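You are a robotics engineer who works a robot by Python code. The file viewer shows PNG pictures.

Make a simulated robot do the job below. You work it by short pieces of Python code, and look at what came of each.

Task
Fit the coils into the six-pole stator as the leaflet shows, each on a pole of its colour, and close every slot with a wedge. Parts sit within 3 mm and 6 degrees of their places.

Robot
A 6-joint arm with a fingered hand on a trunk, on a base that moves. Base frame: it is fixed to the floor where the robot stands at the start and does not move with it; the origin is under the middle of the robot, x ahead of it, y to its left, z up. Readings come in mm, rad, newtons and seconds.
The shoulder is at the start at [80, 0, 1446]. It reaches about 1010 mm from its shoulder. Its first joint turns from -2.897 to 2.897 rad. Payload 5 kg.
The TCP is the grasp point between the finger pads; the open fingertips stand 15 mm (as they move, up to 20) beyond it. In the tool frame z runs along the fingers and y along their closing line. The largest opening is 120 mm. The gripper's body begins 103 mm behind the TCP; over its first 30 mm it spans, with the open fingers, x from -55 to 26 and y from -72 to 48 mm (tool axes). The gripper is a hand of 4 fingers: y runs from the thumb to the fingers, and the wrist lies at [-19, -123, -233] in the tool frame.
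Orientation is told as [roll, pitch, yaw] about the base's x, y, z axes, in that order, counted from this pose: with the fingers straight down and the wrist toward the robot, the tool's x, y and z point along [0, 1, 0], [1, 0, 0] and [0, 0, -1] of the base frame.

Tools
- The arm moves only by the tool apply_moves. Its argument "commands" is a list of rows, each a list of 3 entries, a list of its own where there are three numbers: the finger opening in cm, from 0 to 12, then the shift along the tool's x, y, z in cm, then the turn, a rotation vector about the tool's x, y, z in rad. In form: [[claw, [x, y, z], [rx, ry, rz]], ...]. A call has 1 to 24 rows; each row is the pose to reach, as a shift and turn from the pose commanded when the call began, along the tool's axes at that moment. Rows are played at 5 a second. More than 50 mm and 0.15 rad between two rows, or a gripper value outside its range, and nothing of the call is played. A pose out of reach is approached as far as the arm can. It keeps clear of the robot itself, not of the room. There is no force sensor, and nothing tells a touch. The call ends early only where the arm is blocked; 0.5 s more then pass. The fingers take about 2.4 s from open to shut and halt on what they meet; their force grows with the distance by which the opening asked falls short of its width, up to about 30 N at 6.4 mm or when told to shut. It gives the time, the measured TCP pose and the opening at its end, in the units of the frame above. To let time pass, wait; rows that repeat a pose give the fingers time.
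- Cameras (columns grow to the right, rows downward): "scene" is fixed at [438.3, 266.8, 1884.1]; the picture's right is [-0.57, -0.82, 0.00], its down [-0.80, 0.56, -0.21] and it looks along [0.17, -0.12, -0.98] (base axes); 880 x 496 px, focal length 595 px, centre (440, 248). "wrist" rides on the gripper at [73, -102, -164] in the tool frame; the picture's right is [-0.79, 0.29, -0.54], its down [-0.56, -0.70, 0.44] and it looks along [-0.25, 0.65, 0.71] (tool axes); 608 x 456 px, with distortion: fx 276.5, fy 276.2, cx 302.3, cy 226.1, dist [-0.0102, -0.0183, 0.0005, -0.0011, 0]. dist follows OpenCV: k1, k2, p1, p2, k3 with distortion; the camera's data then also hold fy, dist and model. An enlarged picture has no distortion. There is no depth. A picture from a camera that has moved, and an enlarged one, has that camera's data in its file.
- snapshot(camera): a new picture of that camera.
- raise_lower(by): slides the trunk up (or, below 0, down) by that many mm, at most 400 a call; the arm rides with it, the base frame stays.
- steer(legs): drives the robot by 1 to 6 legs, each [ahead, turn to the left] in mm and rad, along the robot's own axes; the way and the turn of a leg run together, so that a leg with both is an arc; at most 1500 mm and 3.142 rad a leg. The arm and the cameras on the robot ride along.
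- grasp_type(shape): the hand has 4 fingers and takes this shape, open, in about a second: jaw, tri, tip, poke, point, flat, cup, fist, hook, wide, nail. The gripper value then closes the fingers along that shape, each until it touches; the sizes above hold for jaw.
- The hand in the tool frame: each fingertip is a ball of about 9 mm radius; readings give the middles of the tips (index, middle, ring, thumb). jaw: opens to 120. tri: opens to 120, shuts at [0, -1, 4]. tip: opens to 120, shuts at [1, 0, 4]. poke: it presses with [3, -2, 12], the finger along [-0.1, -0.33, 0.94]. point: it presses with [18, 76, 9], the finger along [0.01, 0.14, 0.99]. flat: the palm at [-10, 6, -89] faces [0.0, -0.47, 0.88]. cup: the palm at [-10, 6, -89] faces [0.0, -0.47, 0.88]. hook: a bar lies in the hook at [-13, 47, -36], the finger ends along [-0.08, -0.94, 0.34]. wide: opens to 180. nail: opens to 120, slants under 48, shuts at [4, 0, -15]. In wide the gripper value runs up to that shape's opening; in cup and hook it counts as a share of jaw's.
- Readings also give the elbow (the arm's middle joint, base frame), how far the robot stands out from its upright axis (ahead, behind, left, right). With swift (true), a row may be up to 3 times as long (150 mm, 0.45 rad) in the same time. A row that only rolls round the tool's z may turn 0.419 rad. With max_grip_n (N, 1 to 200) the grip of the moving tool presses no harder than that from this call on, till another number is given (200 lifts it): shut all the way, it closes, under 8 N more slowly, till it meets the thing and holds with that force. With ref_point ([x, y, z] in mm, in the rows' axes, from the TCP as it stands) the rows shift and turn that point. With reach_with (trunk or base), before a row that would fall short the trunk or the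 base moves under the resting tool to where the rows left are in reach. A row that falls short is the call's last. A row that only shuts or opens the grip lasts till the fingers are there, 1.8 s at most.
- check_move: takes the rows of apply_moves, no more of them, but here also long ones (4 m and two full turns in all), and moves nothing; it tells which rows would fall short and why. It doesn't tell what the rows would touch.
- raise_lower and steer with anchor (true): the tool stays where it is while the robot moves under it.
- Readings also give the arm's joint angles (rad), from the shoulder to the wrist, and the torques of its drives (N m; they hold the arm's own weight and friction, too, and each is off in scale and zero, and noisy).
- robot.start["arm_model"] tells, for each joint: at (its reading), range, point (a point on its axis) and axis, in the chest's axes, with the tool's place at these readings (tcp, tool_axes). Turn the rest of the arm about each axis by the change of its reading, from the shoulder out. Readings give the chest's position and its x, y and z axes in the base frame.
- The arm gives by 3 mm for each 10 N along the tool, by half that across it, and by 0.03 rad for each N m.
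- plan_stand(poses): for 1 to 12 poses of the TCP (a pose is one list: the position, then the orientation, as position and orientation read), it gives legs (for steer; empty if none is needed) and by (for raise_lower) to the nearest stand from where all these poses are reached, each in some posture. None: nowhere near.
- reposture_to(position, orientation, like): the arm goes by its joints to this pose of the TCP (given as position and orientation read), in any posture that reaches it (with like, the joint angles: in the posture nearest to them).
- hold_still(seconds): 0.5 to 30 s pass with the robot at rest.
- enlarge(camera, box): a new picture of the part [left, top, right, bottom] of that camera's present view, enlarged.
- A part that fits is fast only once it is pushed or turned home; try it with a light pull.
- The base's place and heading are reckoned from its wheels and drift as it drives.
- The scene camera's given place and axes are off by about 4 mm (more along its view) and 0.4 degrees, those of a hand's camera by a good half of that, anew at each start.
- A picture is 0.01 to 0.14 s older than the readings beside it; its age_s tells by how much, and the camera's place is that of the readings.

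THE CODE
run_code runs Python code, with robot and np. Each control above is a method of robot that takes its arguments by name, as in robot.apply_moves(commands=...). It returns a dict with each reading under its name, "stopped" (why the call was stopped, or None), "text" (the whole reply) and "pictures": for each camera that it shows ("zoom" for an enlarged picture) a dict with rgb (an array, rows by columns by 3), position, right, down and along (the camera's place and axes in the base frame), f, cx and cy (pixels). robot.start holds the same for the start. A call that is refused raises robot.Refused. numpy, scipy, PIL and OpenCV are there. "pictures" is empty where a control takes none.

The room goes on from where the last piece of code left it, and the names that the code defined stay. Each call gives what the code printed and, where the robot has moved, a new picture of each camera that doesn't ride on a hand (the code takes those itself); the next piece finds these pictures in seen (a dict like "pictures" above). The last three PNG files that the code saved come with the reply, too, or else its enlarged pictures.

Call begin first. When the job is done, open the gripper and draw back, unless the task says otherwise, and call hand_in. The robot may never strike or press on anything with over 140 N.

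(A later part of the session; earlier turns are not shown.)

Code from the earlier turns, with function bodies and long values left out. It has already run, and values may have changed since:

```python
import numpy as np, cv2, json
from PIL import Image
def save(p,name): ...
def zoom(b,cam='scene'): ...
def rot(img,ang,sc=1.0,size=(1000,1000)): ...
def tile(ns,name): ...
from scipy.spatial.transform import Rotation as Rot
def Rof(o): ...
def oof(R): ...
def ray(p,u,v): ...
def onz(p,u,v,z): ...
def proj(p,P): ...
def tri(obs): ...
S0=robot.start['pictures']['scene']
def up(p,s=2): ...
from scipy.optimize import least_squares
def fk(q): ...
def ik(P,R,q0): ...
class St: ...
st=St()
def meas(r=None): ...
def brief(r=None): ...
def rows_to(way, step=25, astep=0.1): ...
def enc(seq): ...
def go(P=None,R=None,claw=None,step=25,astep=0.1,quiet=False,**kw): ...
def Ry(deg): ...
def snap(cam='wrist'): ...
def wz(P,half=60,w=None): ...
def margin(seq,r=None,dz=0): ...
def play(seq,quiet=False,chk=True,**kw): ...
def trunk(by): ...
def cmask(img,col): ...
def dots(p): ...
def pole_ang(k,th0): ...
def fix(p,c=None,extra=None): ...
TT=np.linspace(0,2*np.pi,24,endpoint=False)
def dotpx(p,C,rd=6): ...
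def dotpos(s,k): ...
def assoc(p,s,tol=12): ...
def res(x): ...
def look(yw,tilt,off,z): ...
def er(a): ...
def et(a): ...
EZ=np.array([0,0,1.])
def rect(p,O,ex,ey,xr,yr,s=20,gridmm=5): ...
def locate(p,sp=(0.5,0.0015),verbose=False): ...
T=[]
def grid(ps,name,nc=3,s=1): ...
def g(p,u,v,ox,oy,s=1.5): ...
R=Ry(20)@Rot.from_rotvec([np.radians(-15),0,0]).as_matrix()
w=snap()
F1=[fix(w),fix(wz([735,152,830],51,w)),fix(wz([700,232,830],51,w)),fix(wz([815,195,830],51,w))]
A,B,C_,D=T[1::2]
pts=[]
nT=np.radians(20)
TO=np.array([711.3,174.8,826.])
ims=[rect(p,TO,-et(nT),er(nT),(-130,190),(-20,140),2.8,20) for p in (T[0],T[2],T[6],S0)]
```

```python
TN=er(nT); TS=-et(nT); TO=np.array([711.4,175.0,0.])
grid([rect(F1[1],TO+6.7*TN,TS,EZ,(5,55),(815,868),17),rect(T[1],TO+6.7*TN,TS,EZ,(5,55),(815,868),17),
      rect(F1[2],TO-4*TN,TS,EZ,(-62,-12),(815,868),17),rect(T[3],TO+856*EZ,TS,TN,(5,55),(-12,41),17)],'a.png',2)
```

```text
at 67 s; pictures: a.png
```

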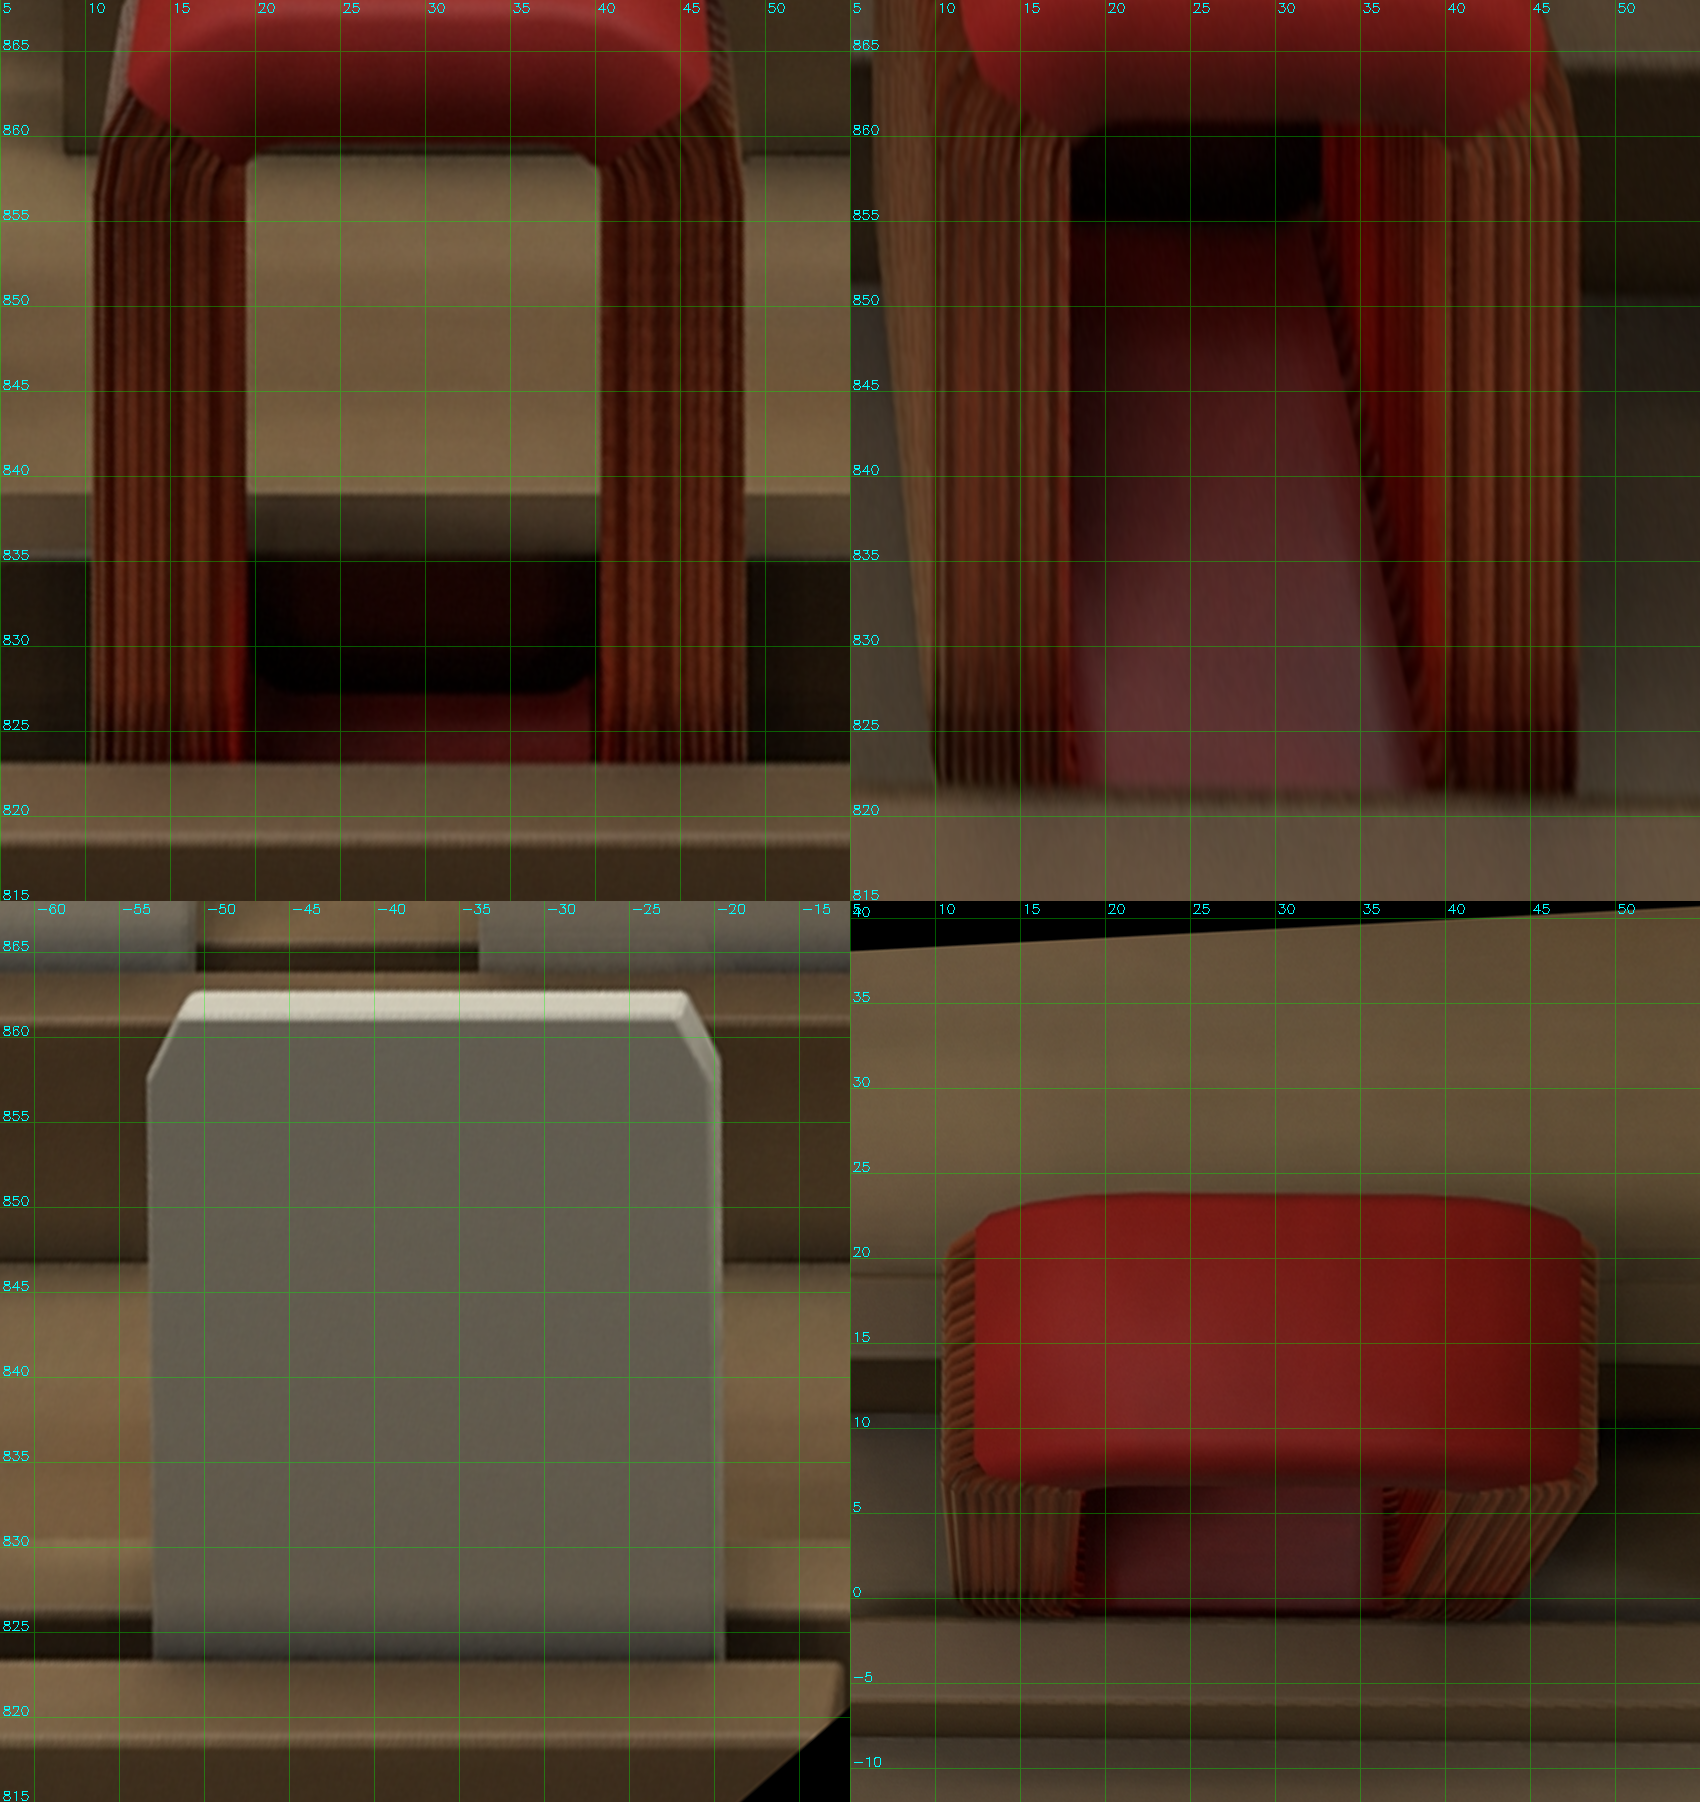

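```python
go([660,90,940],Ry(20))
st.r=robot.grasp_type(shape='tri'); print(st.r['fingertips']); st.claw=12
def toolcam(p):
    """picture's camera expressed in the tool frame"""
    P,R=meas(p['r']); q=dict(p)
    q.update(position=R.T@(p['position']-P),right=R.T@p['right'],down=R.T@p['down'],along=R.T@p['along']); return q
def draw_tips(p,s=1.5):
    q=toolcam(p); im=up(p,s)
    for t in p['r']['fingertips']:
        d=np.array(t)-q['position']; a=np.cross(d,[0,0,1]);a/=np.linalg.norm(a);b=np.cross(d,a);b/=np.linalg.norm(b)
        uv=(proj(q,np.array(t)+9*(np.outer(np.cos(TT),a)+np.outer(np.sin(TT),b)))+.5)*s-.5
        cv2.polylines(im,[np.round(uv*16).astype(np.int32)],True,(255,0,255),1,cv2.LINE_AA,4)
    return im
ims=[]
for c in (3.5,2.4,1.5,0.3):
    go(claw=c,quiet=True); print(c,st.r['opening'],st.r['fingertips'])
    ims.append(draw_tips(fix(wz(st.P+st.R@[0,0,5],70))))
grid(ims,'w.png',2)
```

```text
t 68.9 pos [662.2, 90.7, 939.2] ori [0.001, -0.004, 0.349] open 34.9 err [ 2.2  0.7 -0.8] [ 0.0023 -0.0034 -0.0001] stopped None
[[10.0, 67.1, 3.7], [-11.9, 62.0, 5.1], [-33.3, -8.5, -64.6], [0.1, -69.9, 3.0]]
3.5 34.9 [[12.0, 26.8, 5.0], [-10.5, 25.6, 4.7], [-33.5, -8.0, -65.2], [0.2, -28.1, 3.2]]
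2.4 23.4 [[11.2, 17.7, 3.8], [-10.4, 20.5, 4.2], [-33.5, -8.0, -65.2], [0.5, -19.7, 3.7]]
1.5 15.3 [[10.6, 13.1, 2.8], [-11.1, 11.1, 3.0], [-33.1, -8.1, -66.7], [1.1, -8.9, 0.3]]
0.3 0.4 [[11.0, 10.3, 5.2], [-11.2, 10.4, 5.1], [-33.5, -7.5, -64.3], [-0.2, -11.4, 3.9]]
at 76 s; pictures: scene, w.png
```

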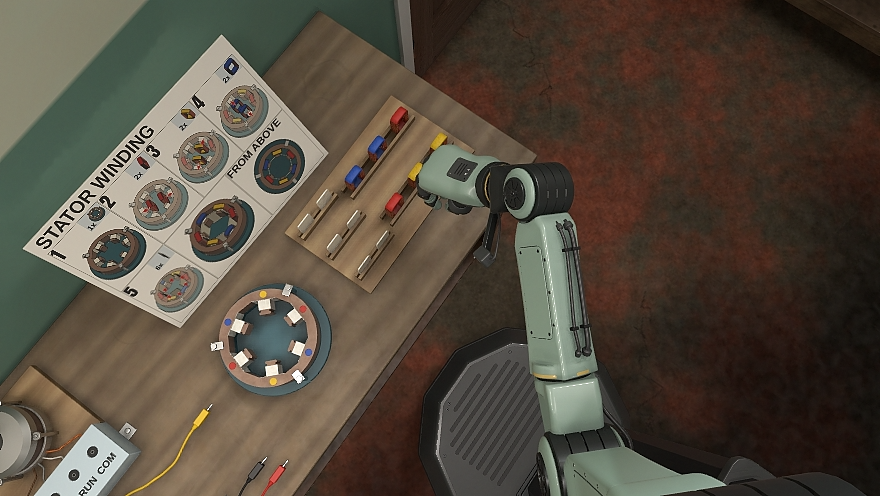

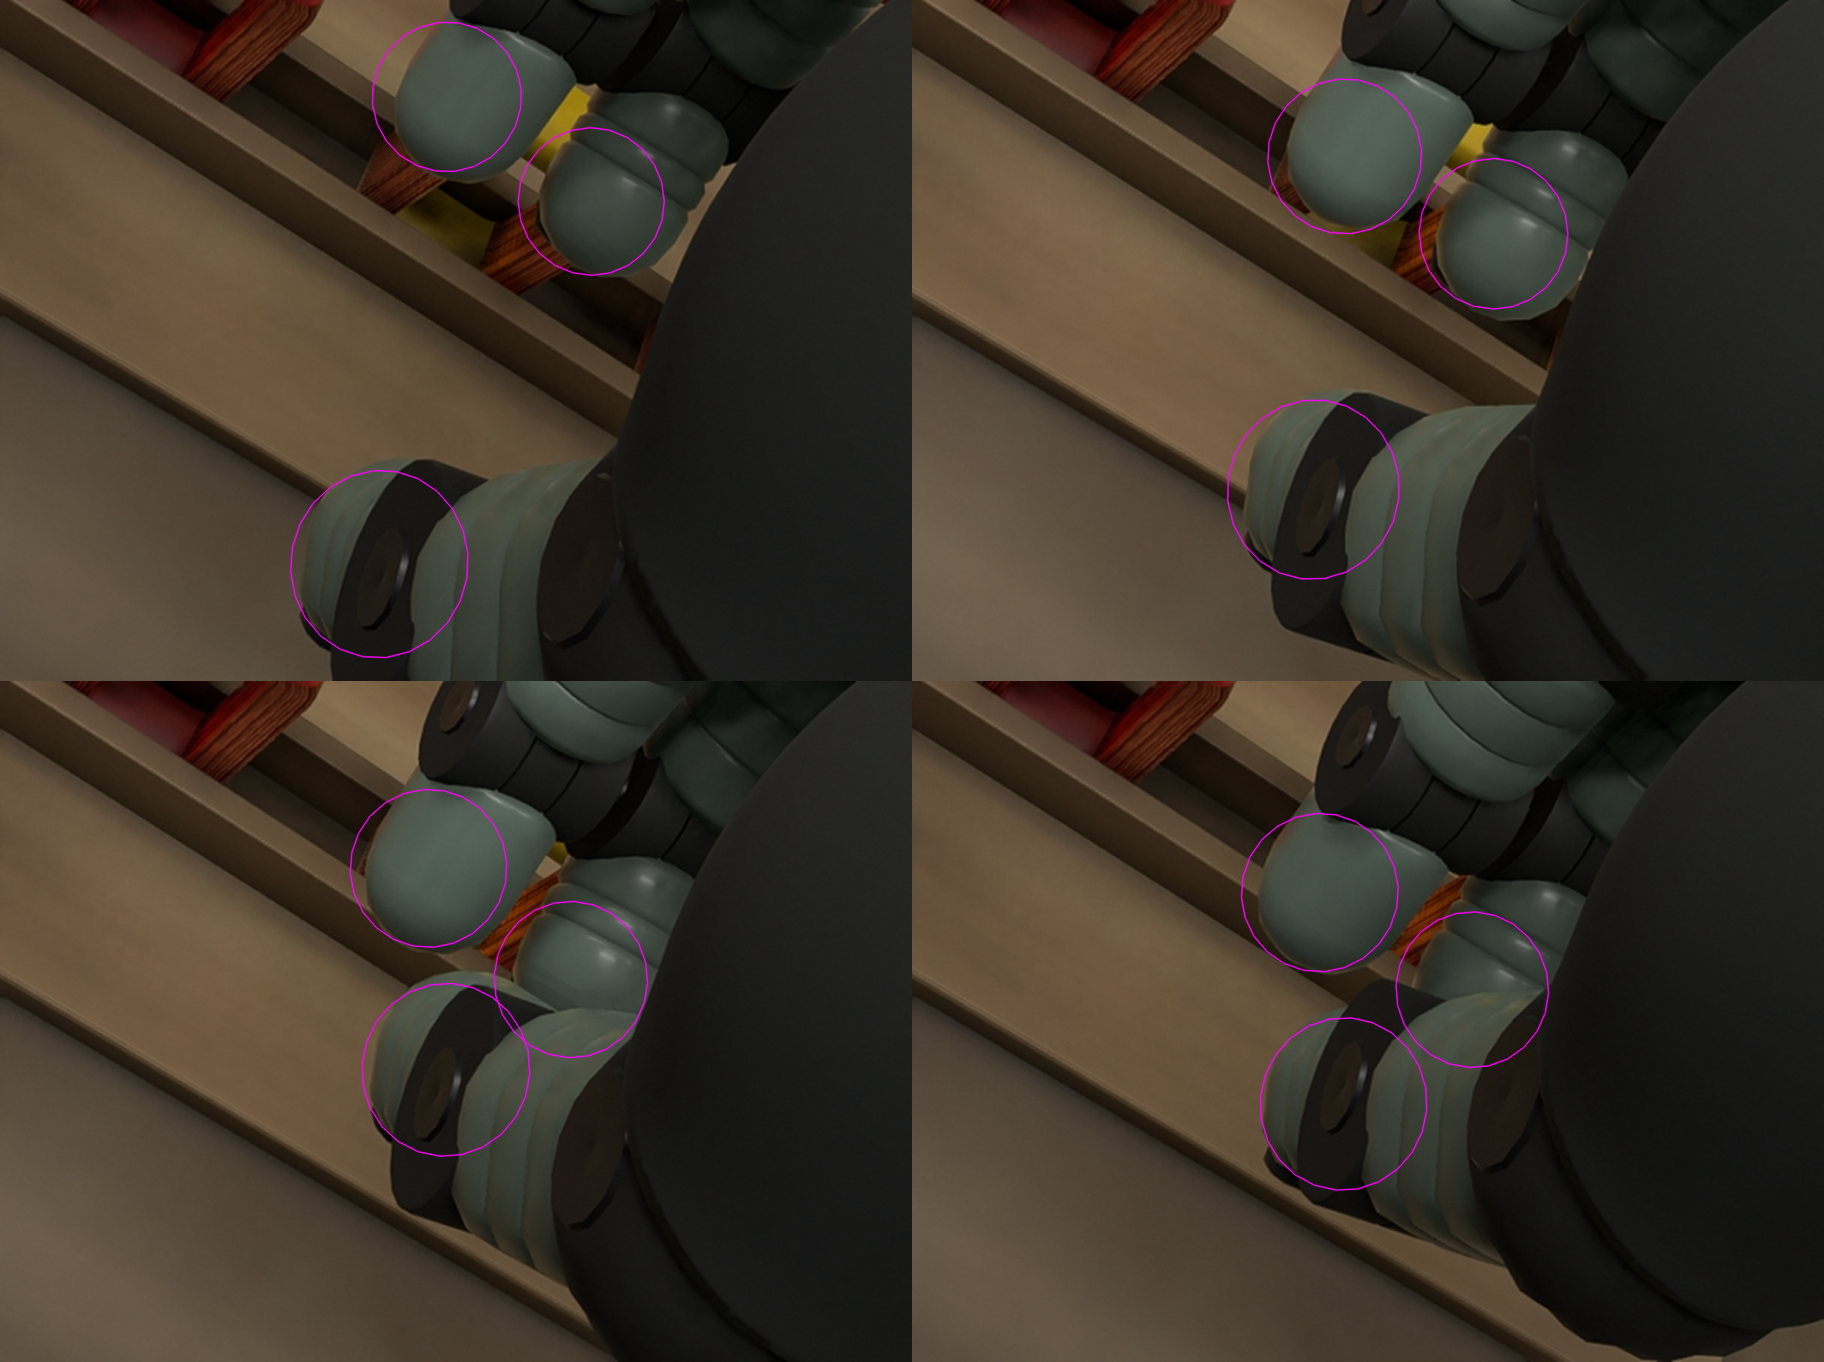

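```python
def tips(r=None):
    r=r or st.r; f=np.array(r['fingertips']); 
    print('open',r['opening'],'gap %.1f'%((f[0,1]+f[1,1])/2-f[3,1]-18 if r['shape']=='tri' else f[0,1]-f[3,1]-18),f[[0,1,3]].tolist(),'t',r['t'])
def claw(c,n=1,**kw):
    play([(st.P,st.R,c)]*n,quiet=True,chk=False,**kw); tips()
for c in (3.5,3.0,2.5,2.0,1.5,1.0,0.5,1.0,1.5,2.0,2.5,3.0):
    print(c,end=' '); claw(c); 
    claw(c,4)
```

```text
3.5 open 30.8 gap 35.9 [[10.7, 26.0, 4.3], [-11.1, 27.7, 4.9], [0.3, -27.0, 4.1]] t 81.2
open 30.8 gap 35.9 [[10.7, 26.0, 4.3], [-11.1, 27.7, 4.9], [0.3, -27.0, 4.1]] t 82.0
3.0 open 28.5 gap 32.5 [[10.8, 24.7, 4.0], [-12.0, 24.4, 4.7], [0.6, -26.0, 3.4]] t 82.5
open 28.7 gap 32.2 [[10.5, 24.0, 4.8], [-12.0, 24.4, 4.7], [0.6, -26.0, 3.4]] t 83.4
2.5 open 26.6 gap 18.8 [[10.4, 18.2, 4.0], [-12.3, 20.2, 3.8], [0.8, -17.6, 2.4]] t 84.1
open 25.7 gap 23.6 [[11.9, 20.9, 3.9], [-11.4, 20.2, 5.0], [0.3, -21.1, 2.9]] t 85.1
2.0 open 19.7 gap 18.5 [[11.0, 18.4, 3.6], [-11.5, 18.6, 5.4], [1.1, -18.0, 3.1]] t 86.0
open 19.9 gap 19.9 [[11.1, 17.8, 3.8], [-10.9, 18.6, 4.5], [0.3, -19.7, 3.9]] t 87.0
1.5 open 16.1 gap 12.1 [[10.5, 16.7, 4.0], [-10.8, 15.8, 3.7], [-0.1, -13.8, 3.4]] t 87.9
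open 16.1 gap 15.2 [[12.1, 16.3, 3.8], [-11.3, 15.8, 5.0], [0.3, -17.1, 2.6]] t 88.9
1.0 open 9.5 gap 2.6 [[9.8, 12.1, 3.7], [-10.7, 11.1, 3.9], [1.2, -9.0, 2.5]] t 90.0
open 9.4 gap 11.1 [[10.9, 14.0, 5.2], [-11.3, 14.1, 4.6], [-0.2, -15.1, 4.1]] t 91.0
0.5 open 5.6 gap -3.1 [[11.6, 9.2, 4.2], [-11.3, 8.5, 2.8], [0.1, -6.1, 1.0]] t 92.1
open 5.7 gap 4.9 [[11.1, 10.7, 4.6], [-11.8, 11.3, 4.0], [-0.6, -11.9, 2.7]] t 93.1
1.0 open 11.0 gap 10.9 [[11.3, 14.1, 5.2], [-10.5, 13.6, 4.7], [-0.6, -15.1, 2.8]] t 93.7
open 11.1 gap 10.9 [[11.3, 14.1, 5.2], [-10.5, 13.6, 4.7], [-0.6, -15.1, 2.8]] t 94.6
1.5 open 15.4 gap 14.3 [[10.9, 15.8, 3.7], [-10.5, 15.8, 5.2], [0.4, -16.5, 3.2]] t 95.2
open 15.7 gap 14.3 [[10.9, 15.8, 3.7], [-10.5, 15.8, 5.2], [0.4, -16.5, 3.2]] t 96.1
2.0 open 20.8 gap 21.0 [[10.5, 19.1, 5.0], [-10.4, 18.9, 4.9], [0.0, -20.0, 3.4]] t 96.7
open 20.9 gap 21.0 [[10.5, 19.1, 5.0], [-10.4, 18.9, 4.9], [0.0, -20.0, 3.4]] t 97.6
2.5 open 25.2 gap 25.5 [[10.8, 21.2, 5.0], [-11.1, 21.9, 5.6], [0.3, -22.0, 2.7]] t 98.2
open 25.3 gap 25.5 [[10.8, 21.2, 5.0], [-11.1, 21.9, 5.6], [0.3, -22.0, 2.7]] t 99.1
3.0 open 30.7 gap 31.1 [[11.4, 24.0, 5.5], [-11.5, 23.9, 4.2], [-0.4, -25.2, 2.7]] t 99.7
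open 30.7 gap 31.1 [[11.4, 24.0, 5.5], [-11.5, 23.9, 4.2], [-0.4, -25.2, 2.7]] t 100.6
at 101 s; pictures: scene
```

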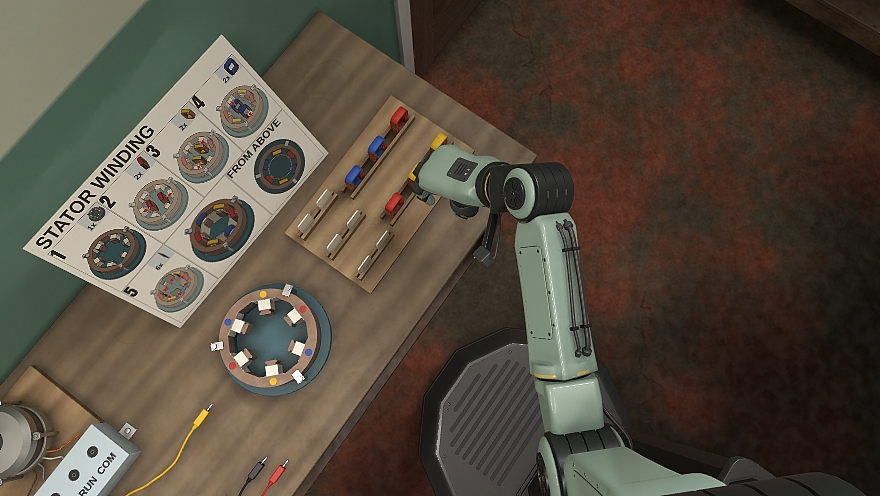

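```python
def settle(P,R,tol=0.6,atol=0.004,n=3,step=25,claw=None,quiet=False):
    P=np.array(P,float)
    go(P,R,claw,step=step,quiet=True)
    for i in range(n):
        Pm,Rm=meas(); dP=P-Pm; dr=Rot.from_matrix(R@Rm.T).as_rotvec()
        if np.linalg.norm(dP)<tol and np.linalg.norm(dr)<atol: break
        go(st.P+dP*0.9,Rot.from_rotvec(dr*0.9).as_matrix()@st.R,quiet=True)
    Pm,Rm=meas()
    if not quiet: print('at',Pm,'off',(Pm-P).round(1),Rot.from_matrix(Rm@R.T).as_rotvec().round(4),'iters',i,'t',st.r['t'])
# coil frame: x across the width, y along its axis, z up, origin in its middle
def ring(w,h,r,n=5):
    o=[]
    for sx,sz,a0 in [(1,1,0),(-1,1,90),(-1,-1,180),(1,-1,270)]:
        for a in np.radians(np.linspace(a0,a0+90,n)): o.append([sx*(w/2-r)+r*np.cos(a),sz*(h/2-r)+r*np.sin(a)])
    return np.array(o)
CW,CH,CT=38,58,15
def coil_lines():
    Ls=[]
    for y in (-CT/2,CT/2):
        for w,h,r in ((CW,CH,9),(22,42,1.5)):
            q=ring(w,h,r); q=np.r_[q,q[:1]]; Ls.append(np.c_[q[:,0],np.full(len(q),y),q[:,1]])
    return Ls
def draw(p,lines,s=1.5,im=None,col=(0,255,0)):
    im=up(p,s) if im is None else im
    for l in lines:
        uv=(proj(p,l)+.5)*s-.5
        cv2.polylines(im,[np.round(uv*16).astype(np.int32)],False,col,1,cv2.LINE_AA,4)
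    return im
def place(lines,P,R): return [l@R.T+P for l in lines]
RT=np.stack([TS,TN,EZ],1)
def trayP(s,n,z): return TO+s*TS+n*TN+z*EZ
C0=trayP(29.5,14.2,838)
settle(C0+[0,0,62],Ry(20),claw=3.2)
w=snap(); p=fix(wz(C0+[0,0,10],65,w))
grid([draw(p,place(coil_lines(),C0,RT)),draw(F1[1],place(coil_lines(),C0,RT)),draw(T[7],place(coil_lines(),C0,RT)),draw(T[3],place(coil_lines(),C0,RT))],'w.png',2)
```

```text
at [733.7 151.3 900. ] off [-1.1 -0.8  0. ] [ 0.0045 -0.0037 -0.0011] iters 2 t 103.9
at 104 s; pictures: scene, w.png
```

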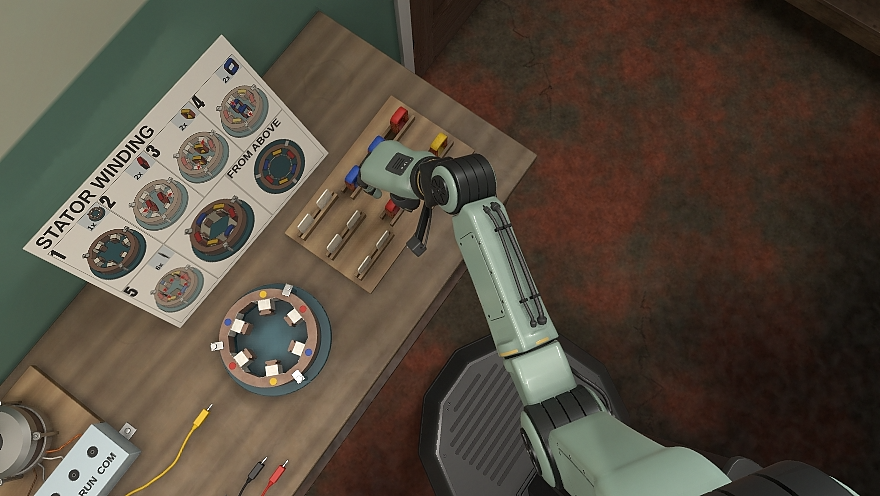

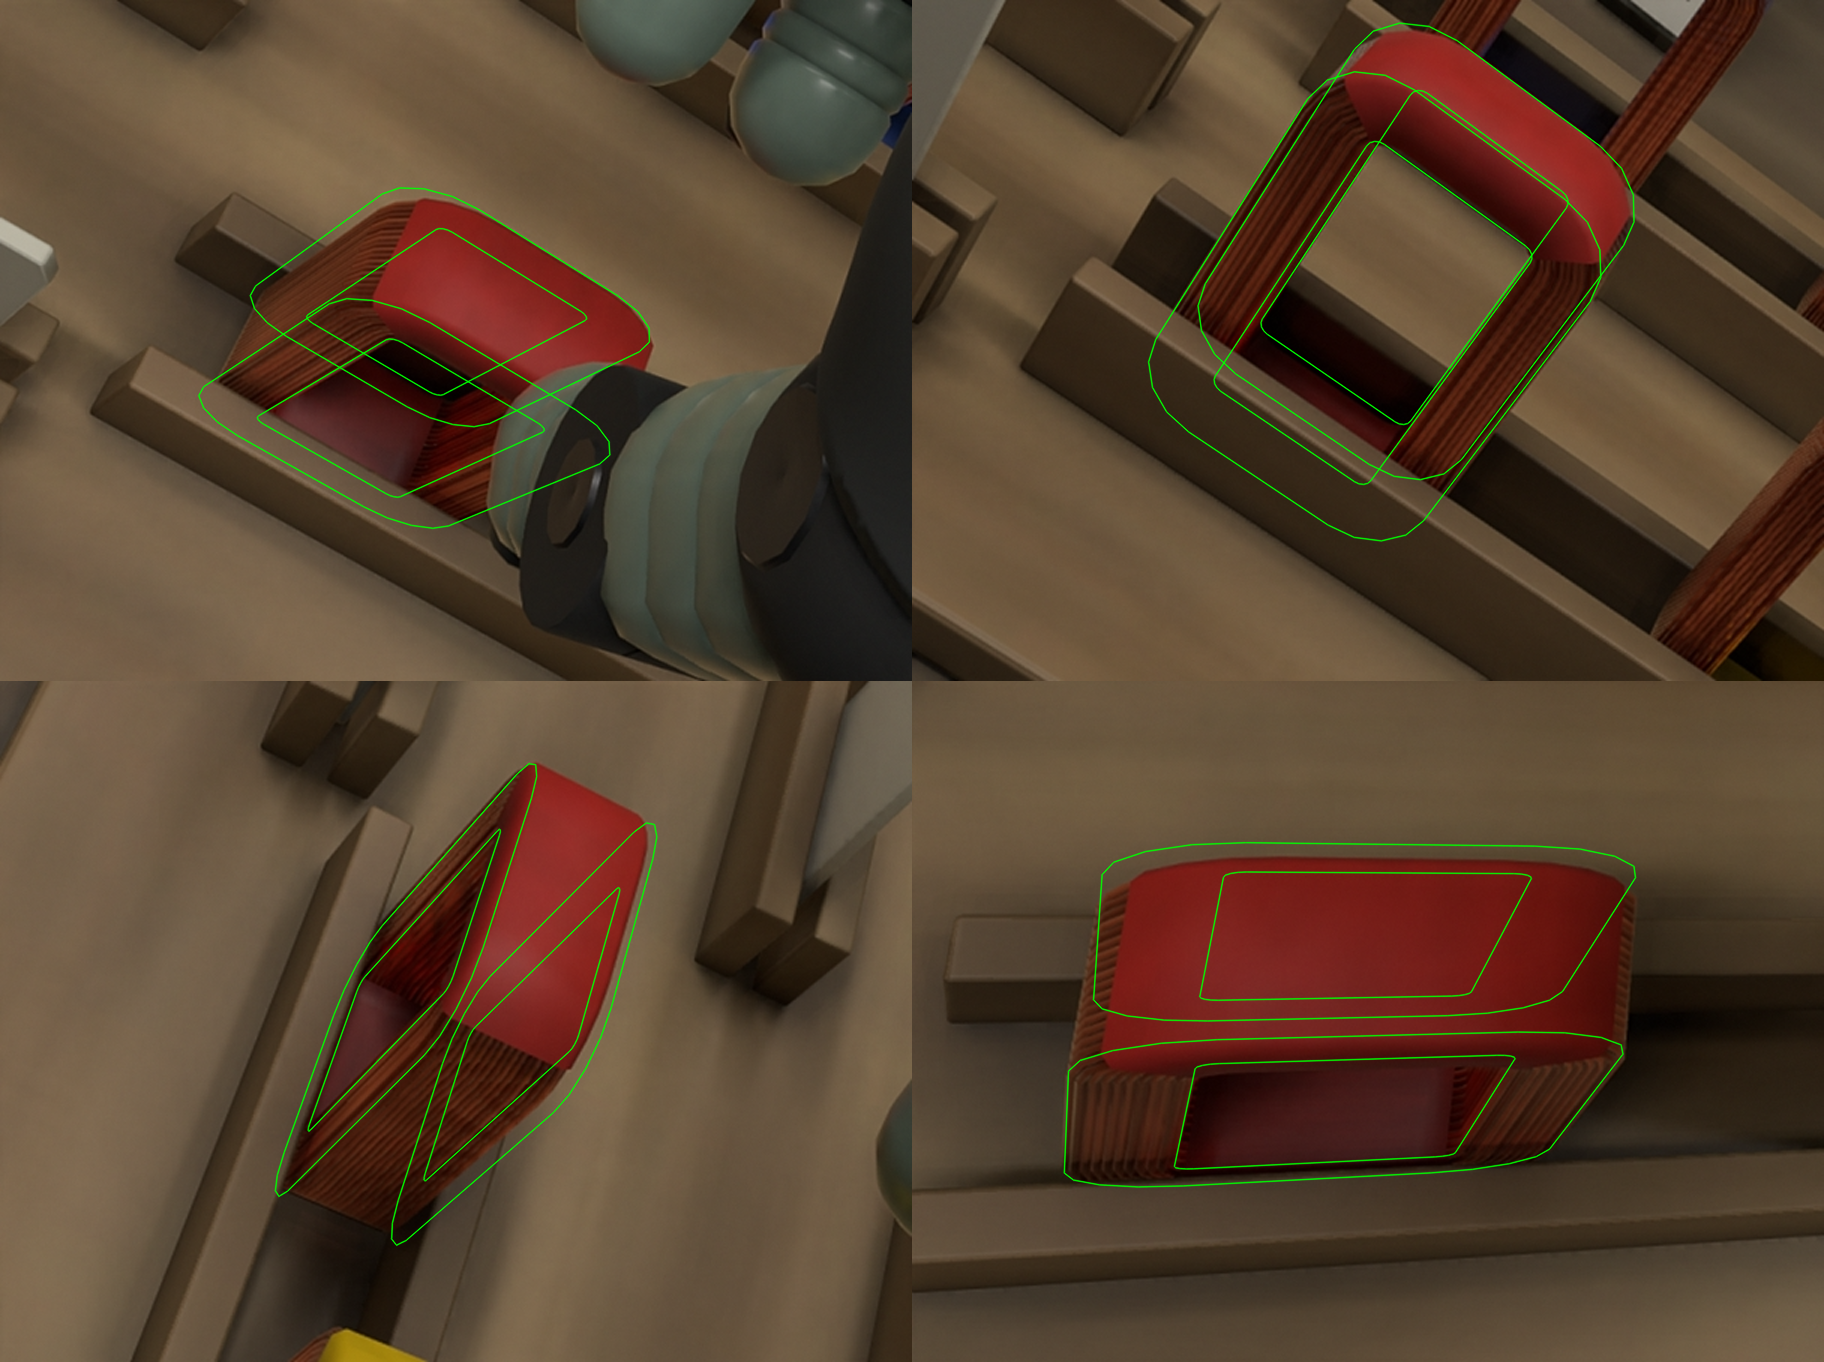

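```python
settle(C0+[0,0,28.5],Ry(20),step=10)
w=snap(); p1=fix(wz(C0+[0,0,12],70,w))
claw(0.0,6,max_grip_n=12)
claw(0.0,4)
w=snap(); p2=fix(wz(C0+[0,0,12],70,w)); brief()
grid([draw(p1,place(coil_lines(),C0,RT),im=draw_tips(p1)),draw(p2,place(coil_lines(),C0,RT),im=draw_tips(p2))],'w.png',2)
```

```text
at [735.4 151.1 866.6] off [ 0.6 -1.   0.1] [-0.0044  0.0005 -0.0001] iters 2 t 106.6
open 10.2 gap 11.2 [[10.8, 13.5, 4.9], [-10.9, 11.6, 5.2], [-0.1, -16.7, 1.8]] t 108.9
open 10.2 gap 11.2 [[10.8, 13.5, 4.9], [-10.9, 11.6, 5.2], [-0.1, -16.7, 1.8]] t 109.8
t 109.8 pos [735.7, 151.1, 866.7] ori [-0.004, 0.001, 0.349] open 10.2 err [1.7 0.6 0.2] [-0.0004 -0.0029  0.0061] stopped None
at 110 s; pictures: scene, w.png
```

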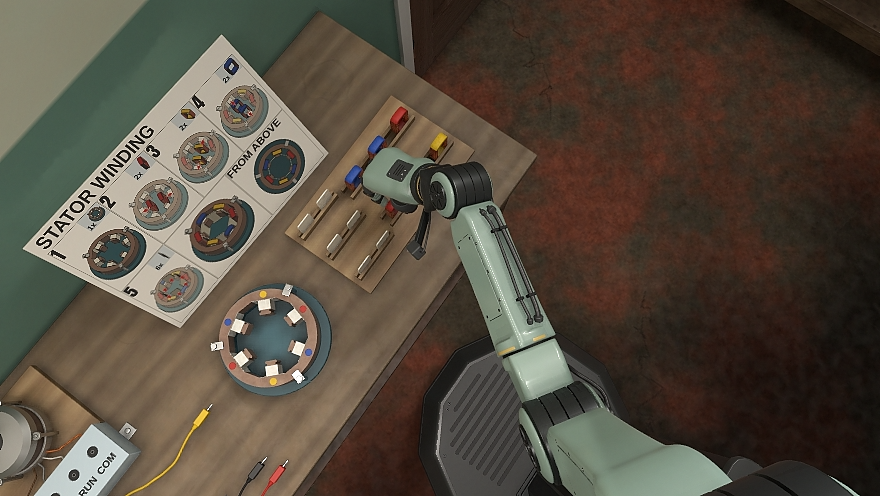

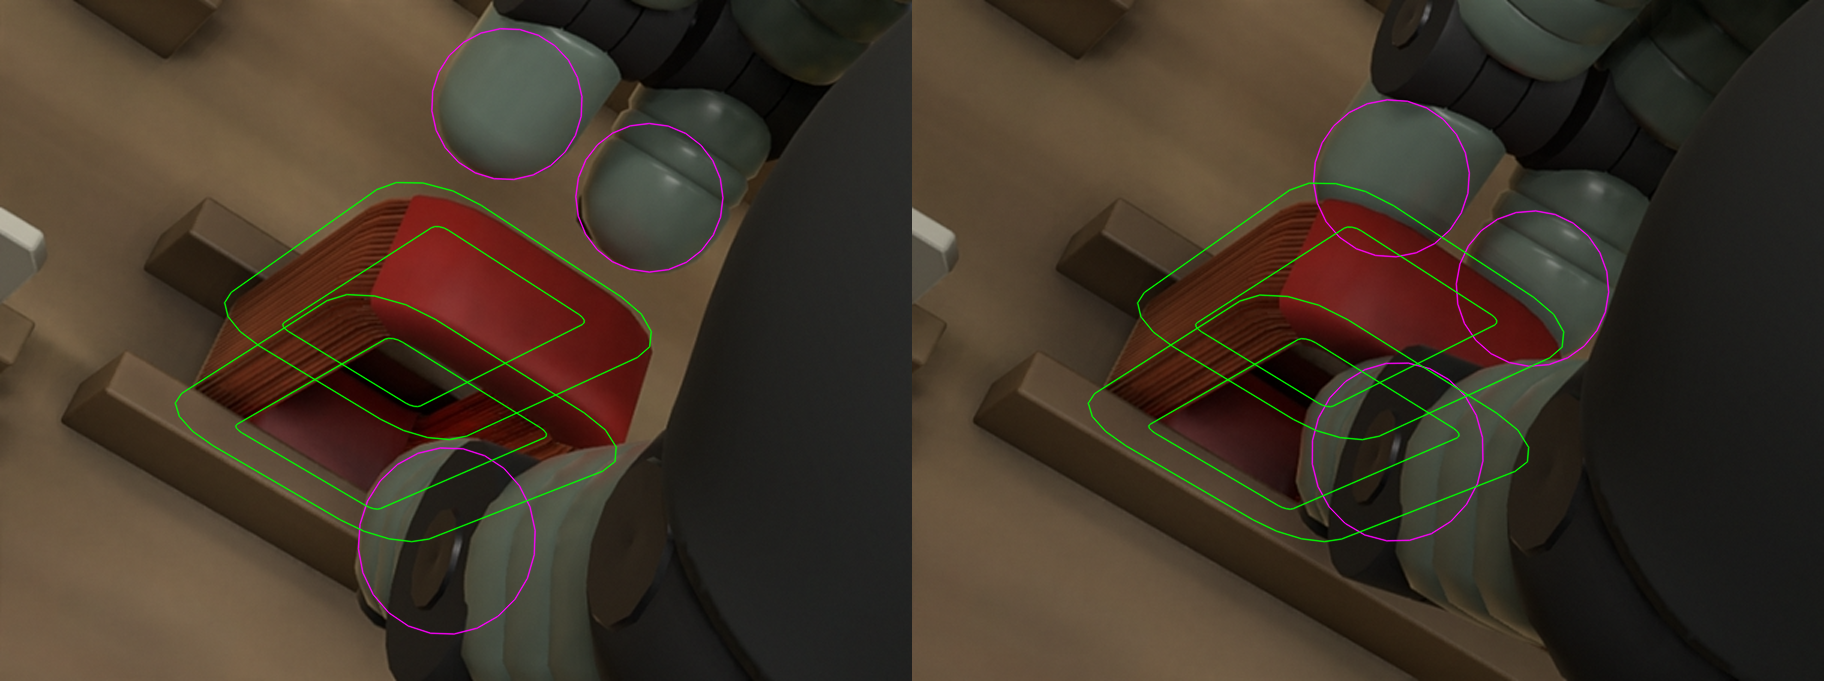

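```python
Pg,Rg=meas(); HP=Rg.T@(C0-Pg); HR=Rg.T@RT
print(HP)
go(st.P+[0,0,25],step=6); go(st.P+[0,0,50],step=15); tips()
Pm,Rm=meas(); w=snap(); p3=fix(wz(Pm+Rm@[0,0,18],70,w))
grid([up(p3,1.5),draw(p3,place(coil_lines(),Pm+Rm@HP,Rm@HR),im=draw_tips(p3))],'w.png',2)
```

```text
[ 1.38450413 -0.43163265 28.69513754]
t 111.1 pos [735.4, 150.7, 891.3] ori [-0.004, 0.002, 0.349] open 10.4 err [ 1.4  0.2 -0.2] [-0.0007 -0.002   0.0061] stopped None
t 112.4 pos [735.5, 151.2, 942.0] ori [-0.004, 0.001, 0.349] open 10.4 err [1.5 0.7 0.5] [-0.0004 -0.0029  0.0061] stopped None
open 10.4 gap 11.2 [[10.8, 13.5, 4.9], [-10.9, 11.6, 5.2], [-0.1, -16.7, 1.8]] t 112.4
at 112 s; pictures: scene, w.png
```

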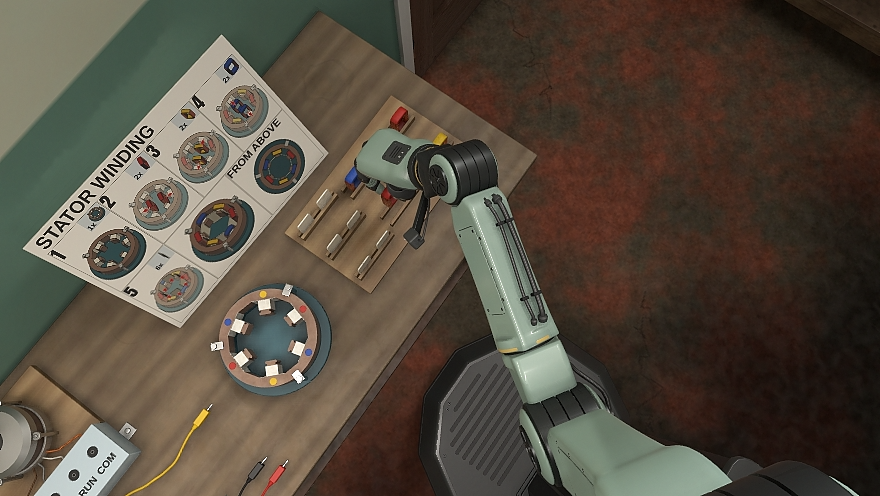

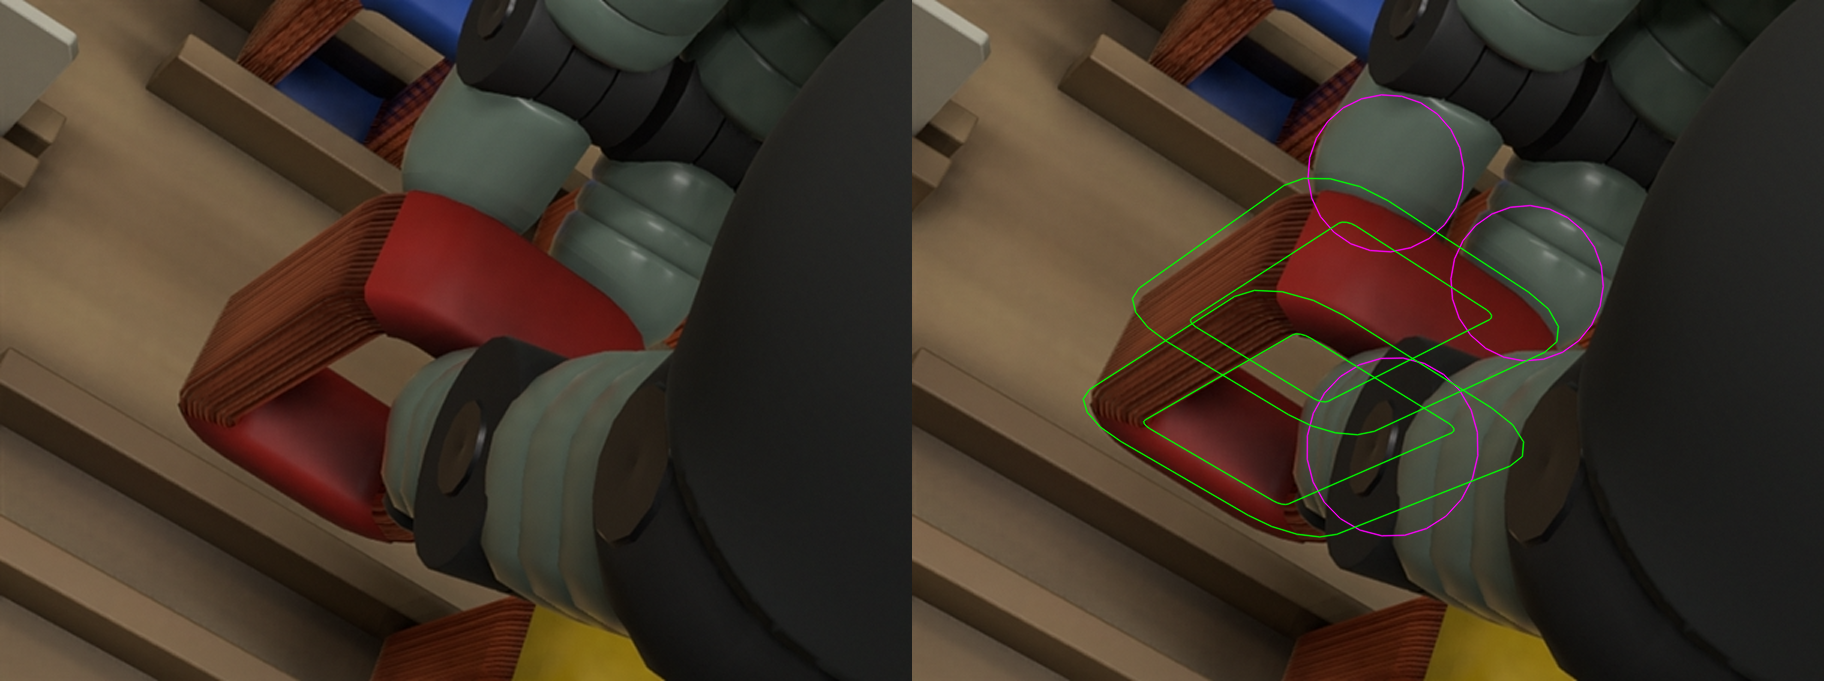

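```python
from scipy.ndimage import map_coordinates, gaussian_filter
CS=np.array([15.,25.,5.5,4.,7.,2.])  # a,b,rc,h,T/2,rho
def coil_sdf(X,cs):
    a,b,rc,h,t,rho=cs
    q=np.stack([np.abs(X[...,0])-(a-rc),np.abs(X[...,2])-(b-rc)],-1)
    d=np.linalg.norm(np.maximum(q,0),axis=-1)+np.minimum(q.max(-1),0)-rc
    q=np.stack([np.abs(d)-(h-rho),np.abs(X[...,1])-(t-rho)],-1)
    return np.linalg.norm(np.maximum(q,0),axis=-1)+np.minimum(q.max(-1),0)-rho
def coil_path(cs):
    a,b,rc=cs[:3];P=[];N=[]
    for (sx,sz,a0) in [(1,1,0),(-1,1,90),(-1,-1,180),(1,-1,270)]:
        c=np.array([sx*(a-rc),0,sz*(b-rc)])
        for an in np.radians(np.linspace(a0,a0+90,7)):
            n=np.array([np.cos(an),0,np.sin(an)]);P.append(c+rc*n);N.append(n)
        nx={0:(-1,1),90:(-1,-1),180:(1,-1),270:(1,1)}[a0]
        c2=np.array([nx[0]*(a-rc),0,nx[1]*(b-rc)]); m=12 if a0 in(0,180) else 22
        for f in np.linspace(0,1,m)[1:-1]: P.append(c+(c2-c)*f+rc*n);N.append(n)
    return np.array(P),np.array(N)
EY=np.array([0,1.,0])
def coil_sil(cam,cs,vis=True):
    a,b,rc,h,t,rho=cs; P,N=coil_path(cs); X=[];NN=[]
    for sg in (1,-1):
        x=P.copy()
        for it in range(3):
            v=x-cam; vn=(v*N).sum(1); vy=v[:,1]; l=np.hypot(vn,vy)
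            nn,ny=sg*vy/l,-sg*vn/l
            n=nn[:,None]*N+ny[:,None]*EY
            x=P+(np.sign(nn)*(h-rho))[:,None]*N+(np.sign(ny)*(t-rho))[:,None]*EY+rho*n
        X.append(x);NN.append(n)
    X=np.vstack(X);NN=np.vstack(NN)
    if not vis: return X,NN,None
    v=X-cam; v/=np.linalg.norm(v,axis=1)[:,None]
    ts=np.arange(-70,70,1.)
    d=coil_sdf((X+0.5*NN)[:,None,:]+ts[None,:,None]*v[:,None,:],cs).min(1)
    return X,NN,d>0.15
def coilcol(rgb):
    hsv=cv2.cvtColor(np.clip(rgb,0,255).astype(np.uint8).reshape(-1,1,3),cv2.COLOR_RGB2HSV)[:,0].astype(int)
    H,S=hsv[:,0],hsv[:,1]
    return ((S>135)&((H<13)|(H>165)))|((S>170)&(H<33))|((S>130)&(H>108)&(H<130))
def samp(im,uv): return np.stack([map_coordinates(im[...,c],[uv[...,1],uv[...,0]],order=1,mode='nearest') for c in range(3)],-1)
def smooth(p):
    if 'sm' not in p or p['sm_id']!=id(p['rgb']):
        p['sm']=gaussian_filter(np.asarray(p['rgb']).astype(float),(1,1,0)); p['sm_id']=id(p['rgb'])
    return p['sm']
def edge_search(p,uv,nr,k,chroma=False):
    im=smooth(p); ts=np.arange(-k,k+.01,.5)
    S=samp(im,uv[:,None,:]+ts[None,:,None]*nr[:,None,:])
    S=np.log(S+12)
    if chroma: S=S-0.75*S.mean(-1,keepdims=True)
    G=np.linalg.norm(S[:,2:]-S[:,:-2],axis=-1); ts=ts[1:-1]
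    i=(G*np.exp(-.5*(ts/k)**2)).argmax(1); ii=np.clip(i,1,len(ts)-2); ar=np.arange(len(i))
    den=G[ar,ii-1]-2*G[ar,ii]+G[ar,ii+1]
    sub=np.clip(.5*(G[ar,ii-1]-G[ar,ii+1])/np.where(den<-1e-9,den,-1),-1,1)
    ok=(i==ii)&(uv[:,0]>k)&(uv[:,1]>k)&(uv[:,0]<im.shape[1]-k)&(uv[:,1]<im.shape[0]-k)
    return ts[ii]+.5*sub,G[ar,ii],ok
def pose_add(P,R,x): return P+R@x[:3],R@Rot.from_rotvec(x[3:6]).as_matrix()
def fit_coil(ps,P,R,sig=(2,2,2,.06,.06,.06),shape=False,show=None,ks=(16,10,6,4,4)):
    x=np.zeros(6+(6 if shape else 0)+(2*len(ps) if shape else 0)); sig=np.array(sig,float)
    def cs_of(x): return CS+x[6:12] if shape else CS
    for k in ks:
        Pp,Rp=pose_add(P,R,x); data=[]
        for j,p in enumerate(ps):
            cam=Rp.T@(p['position']-Pp); X,N,vis=coil_sil(cam,cs_of(x))
            uv=proj(p,X@Rp.T+Pp)+(x[12+2*j:14+2*j] if shape else 0); nr=proj(p,(X+.1*N)@Rp.T+Pp)-proj(p,X@Rp.T+Pp)
            tg=np.cross(N,X-cam); tg=proj(p,(X+.001*tg)@Rp.T+Pp)-proj(p,X@Rp.T+Pp); n2=np.c_[-tg[:,1],tg[:,0]]
            nr=n2*np.sign((n2*nr).sum(1))[:,None]; nr/=np.linalg.norm(nr,axis=1)[:,None]
            d,G,ok=edge_search(p,uv,nr,k,True); m=uv+d[:,None]*nr
            ok&=vis&(G>.03)&coilcol(samp(smooth(p),m-3*nr))&~coilcol(samp(smooth(p),m+4*nr))
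            data.append((ok,m,nr))
        def f(x):
            Pp,Rp=pose_add(P,R,x); out=[]
            for j,(p,(ok,m,nr)) in enumerate(zip(ps,data)):
                X,_,_=coil_sil(Rp.T@(p['position']-Pp),cs_of(x),False)
                r_=((proj(p,X[ok]@Rp.T+Pp)+(x[12+2*j:14+2*j] if shape else 0)-m[ok])*nr[ok]).sum(1)
                c=max(1.,k/5); out.append(np.sign(r_)*c*np.sqrt(np.log1p((r_/c)**2))/1.5)
            out.append(x[:6]/sig)
            if shape: out+= [x[6:12]/1.0,x[12:]/4]
            return np.concatenate(out)
        s=least_squares(f,x,x_scale=np.r_[1,1,1,.03,.03,.03,np.ones(len(x)-6)]); x=s.x
    Pp,Rp=pose_add(P,R,x); sd=np.sqrt(np.diag(np.linalg.inv(s.jac.T@s.jac)))
    print('coil fit: shift',x[:3].round(2),'turn deg',np.degrees(x[3:6]).round(1),'sd',sd[:3].round(2),np.degrees(sd[3:6]).round(1),'pts',[int(d[0].sum()) for d in data],'rms %.2f'%np.sqrt(np.mean((s.fun*1.5)**2)))
    ims=[]
    for j,(p,(ok,m,nr)) in enumerate(zip(ps,data)):
        im=up(p,1.5); X,N,vis=coil_sil(Rp.T@(p['position']-Pp),cs_of(x)); uv=proj(p,X@Rp.T+Pp)+(x[12+2*j:14+2*j] if shape else 0)
        for q,o in zip(uv[vis],ok[vis]): cv2.circle(im,tuple(np.round(((q+.5)*1.5-.5)*16).astype(int)),24,(0,255,0) if o else (0,200,255),-1,cv2.LINE_AA,4)
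        ims.append(im)
    return (Pp,Rp,ims,cs_of(x)) if shape else (Pp,Rp,ims)
Pp,Rp,ims,cs=fit_coil([p1,F1[1],T[7],T[3],T[1],F1[3]],C0,RT,shape=True)
print(cs,Pp); grid(ims[:4],'a.png',2)
CS=cs
q=toolcam(p3); HP2,HR2,ims=fit_coil([q],HP,HR); grid(ims,'w.png',1); print(HP2,HR2.round(3))
```

```text
coil fit: shift [-0.09 -0.48  3.2 ] turn deg [ 0.2  0.2 -0.5] sd [0.23 0.36 0.56] [0.2 0.1 0.1] pts [60, 112, 85, 72, 67, 94] rms 0.64
[15.07297227 22.65001827  7.9205195   3.96613192  6.94767162 -0.02051617] [734.34949943 152.05168346 841.20421957]
coil fit: shift [ 1.07  0.02 -1.  ] turn deg [-5.1  1.8 -0.8] sd [0.26 0.48 0.89] [0.3 0.4 0.5] pts [83] rms 0.71
[ 0.32033515 -0.41486835 29.69825553] [[-0.999 -0.013 -0.036]
 [-0.016  0.996  0.088]
 [ 0.034  0.088 -0.995]]
at 112 s; pictures: a.png, w.png
```

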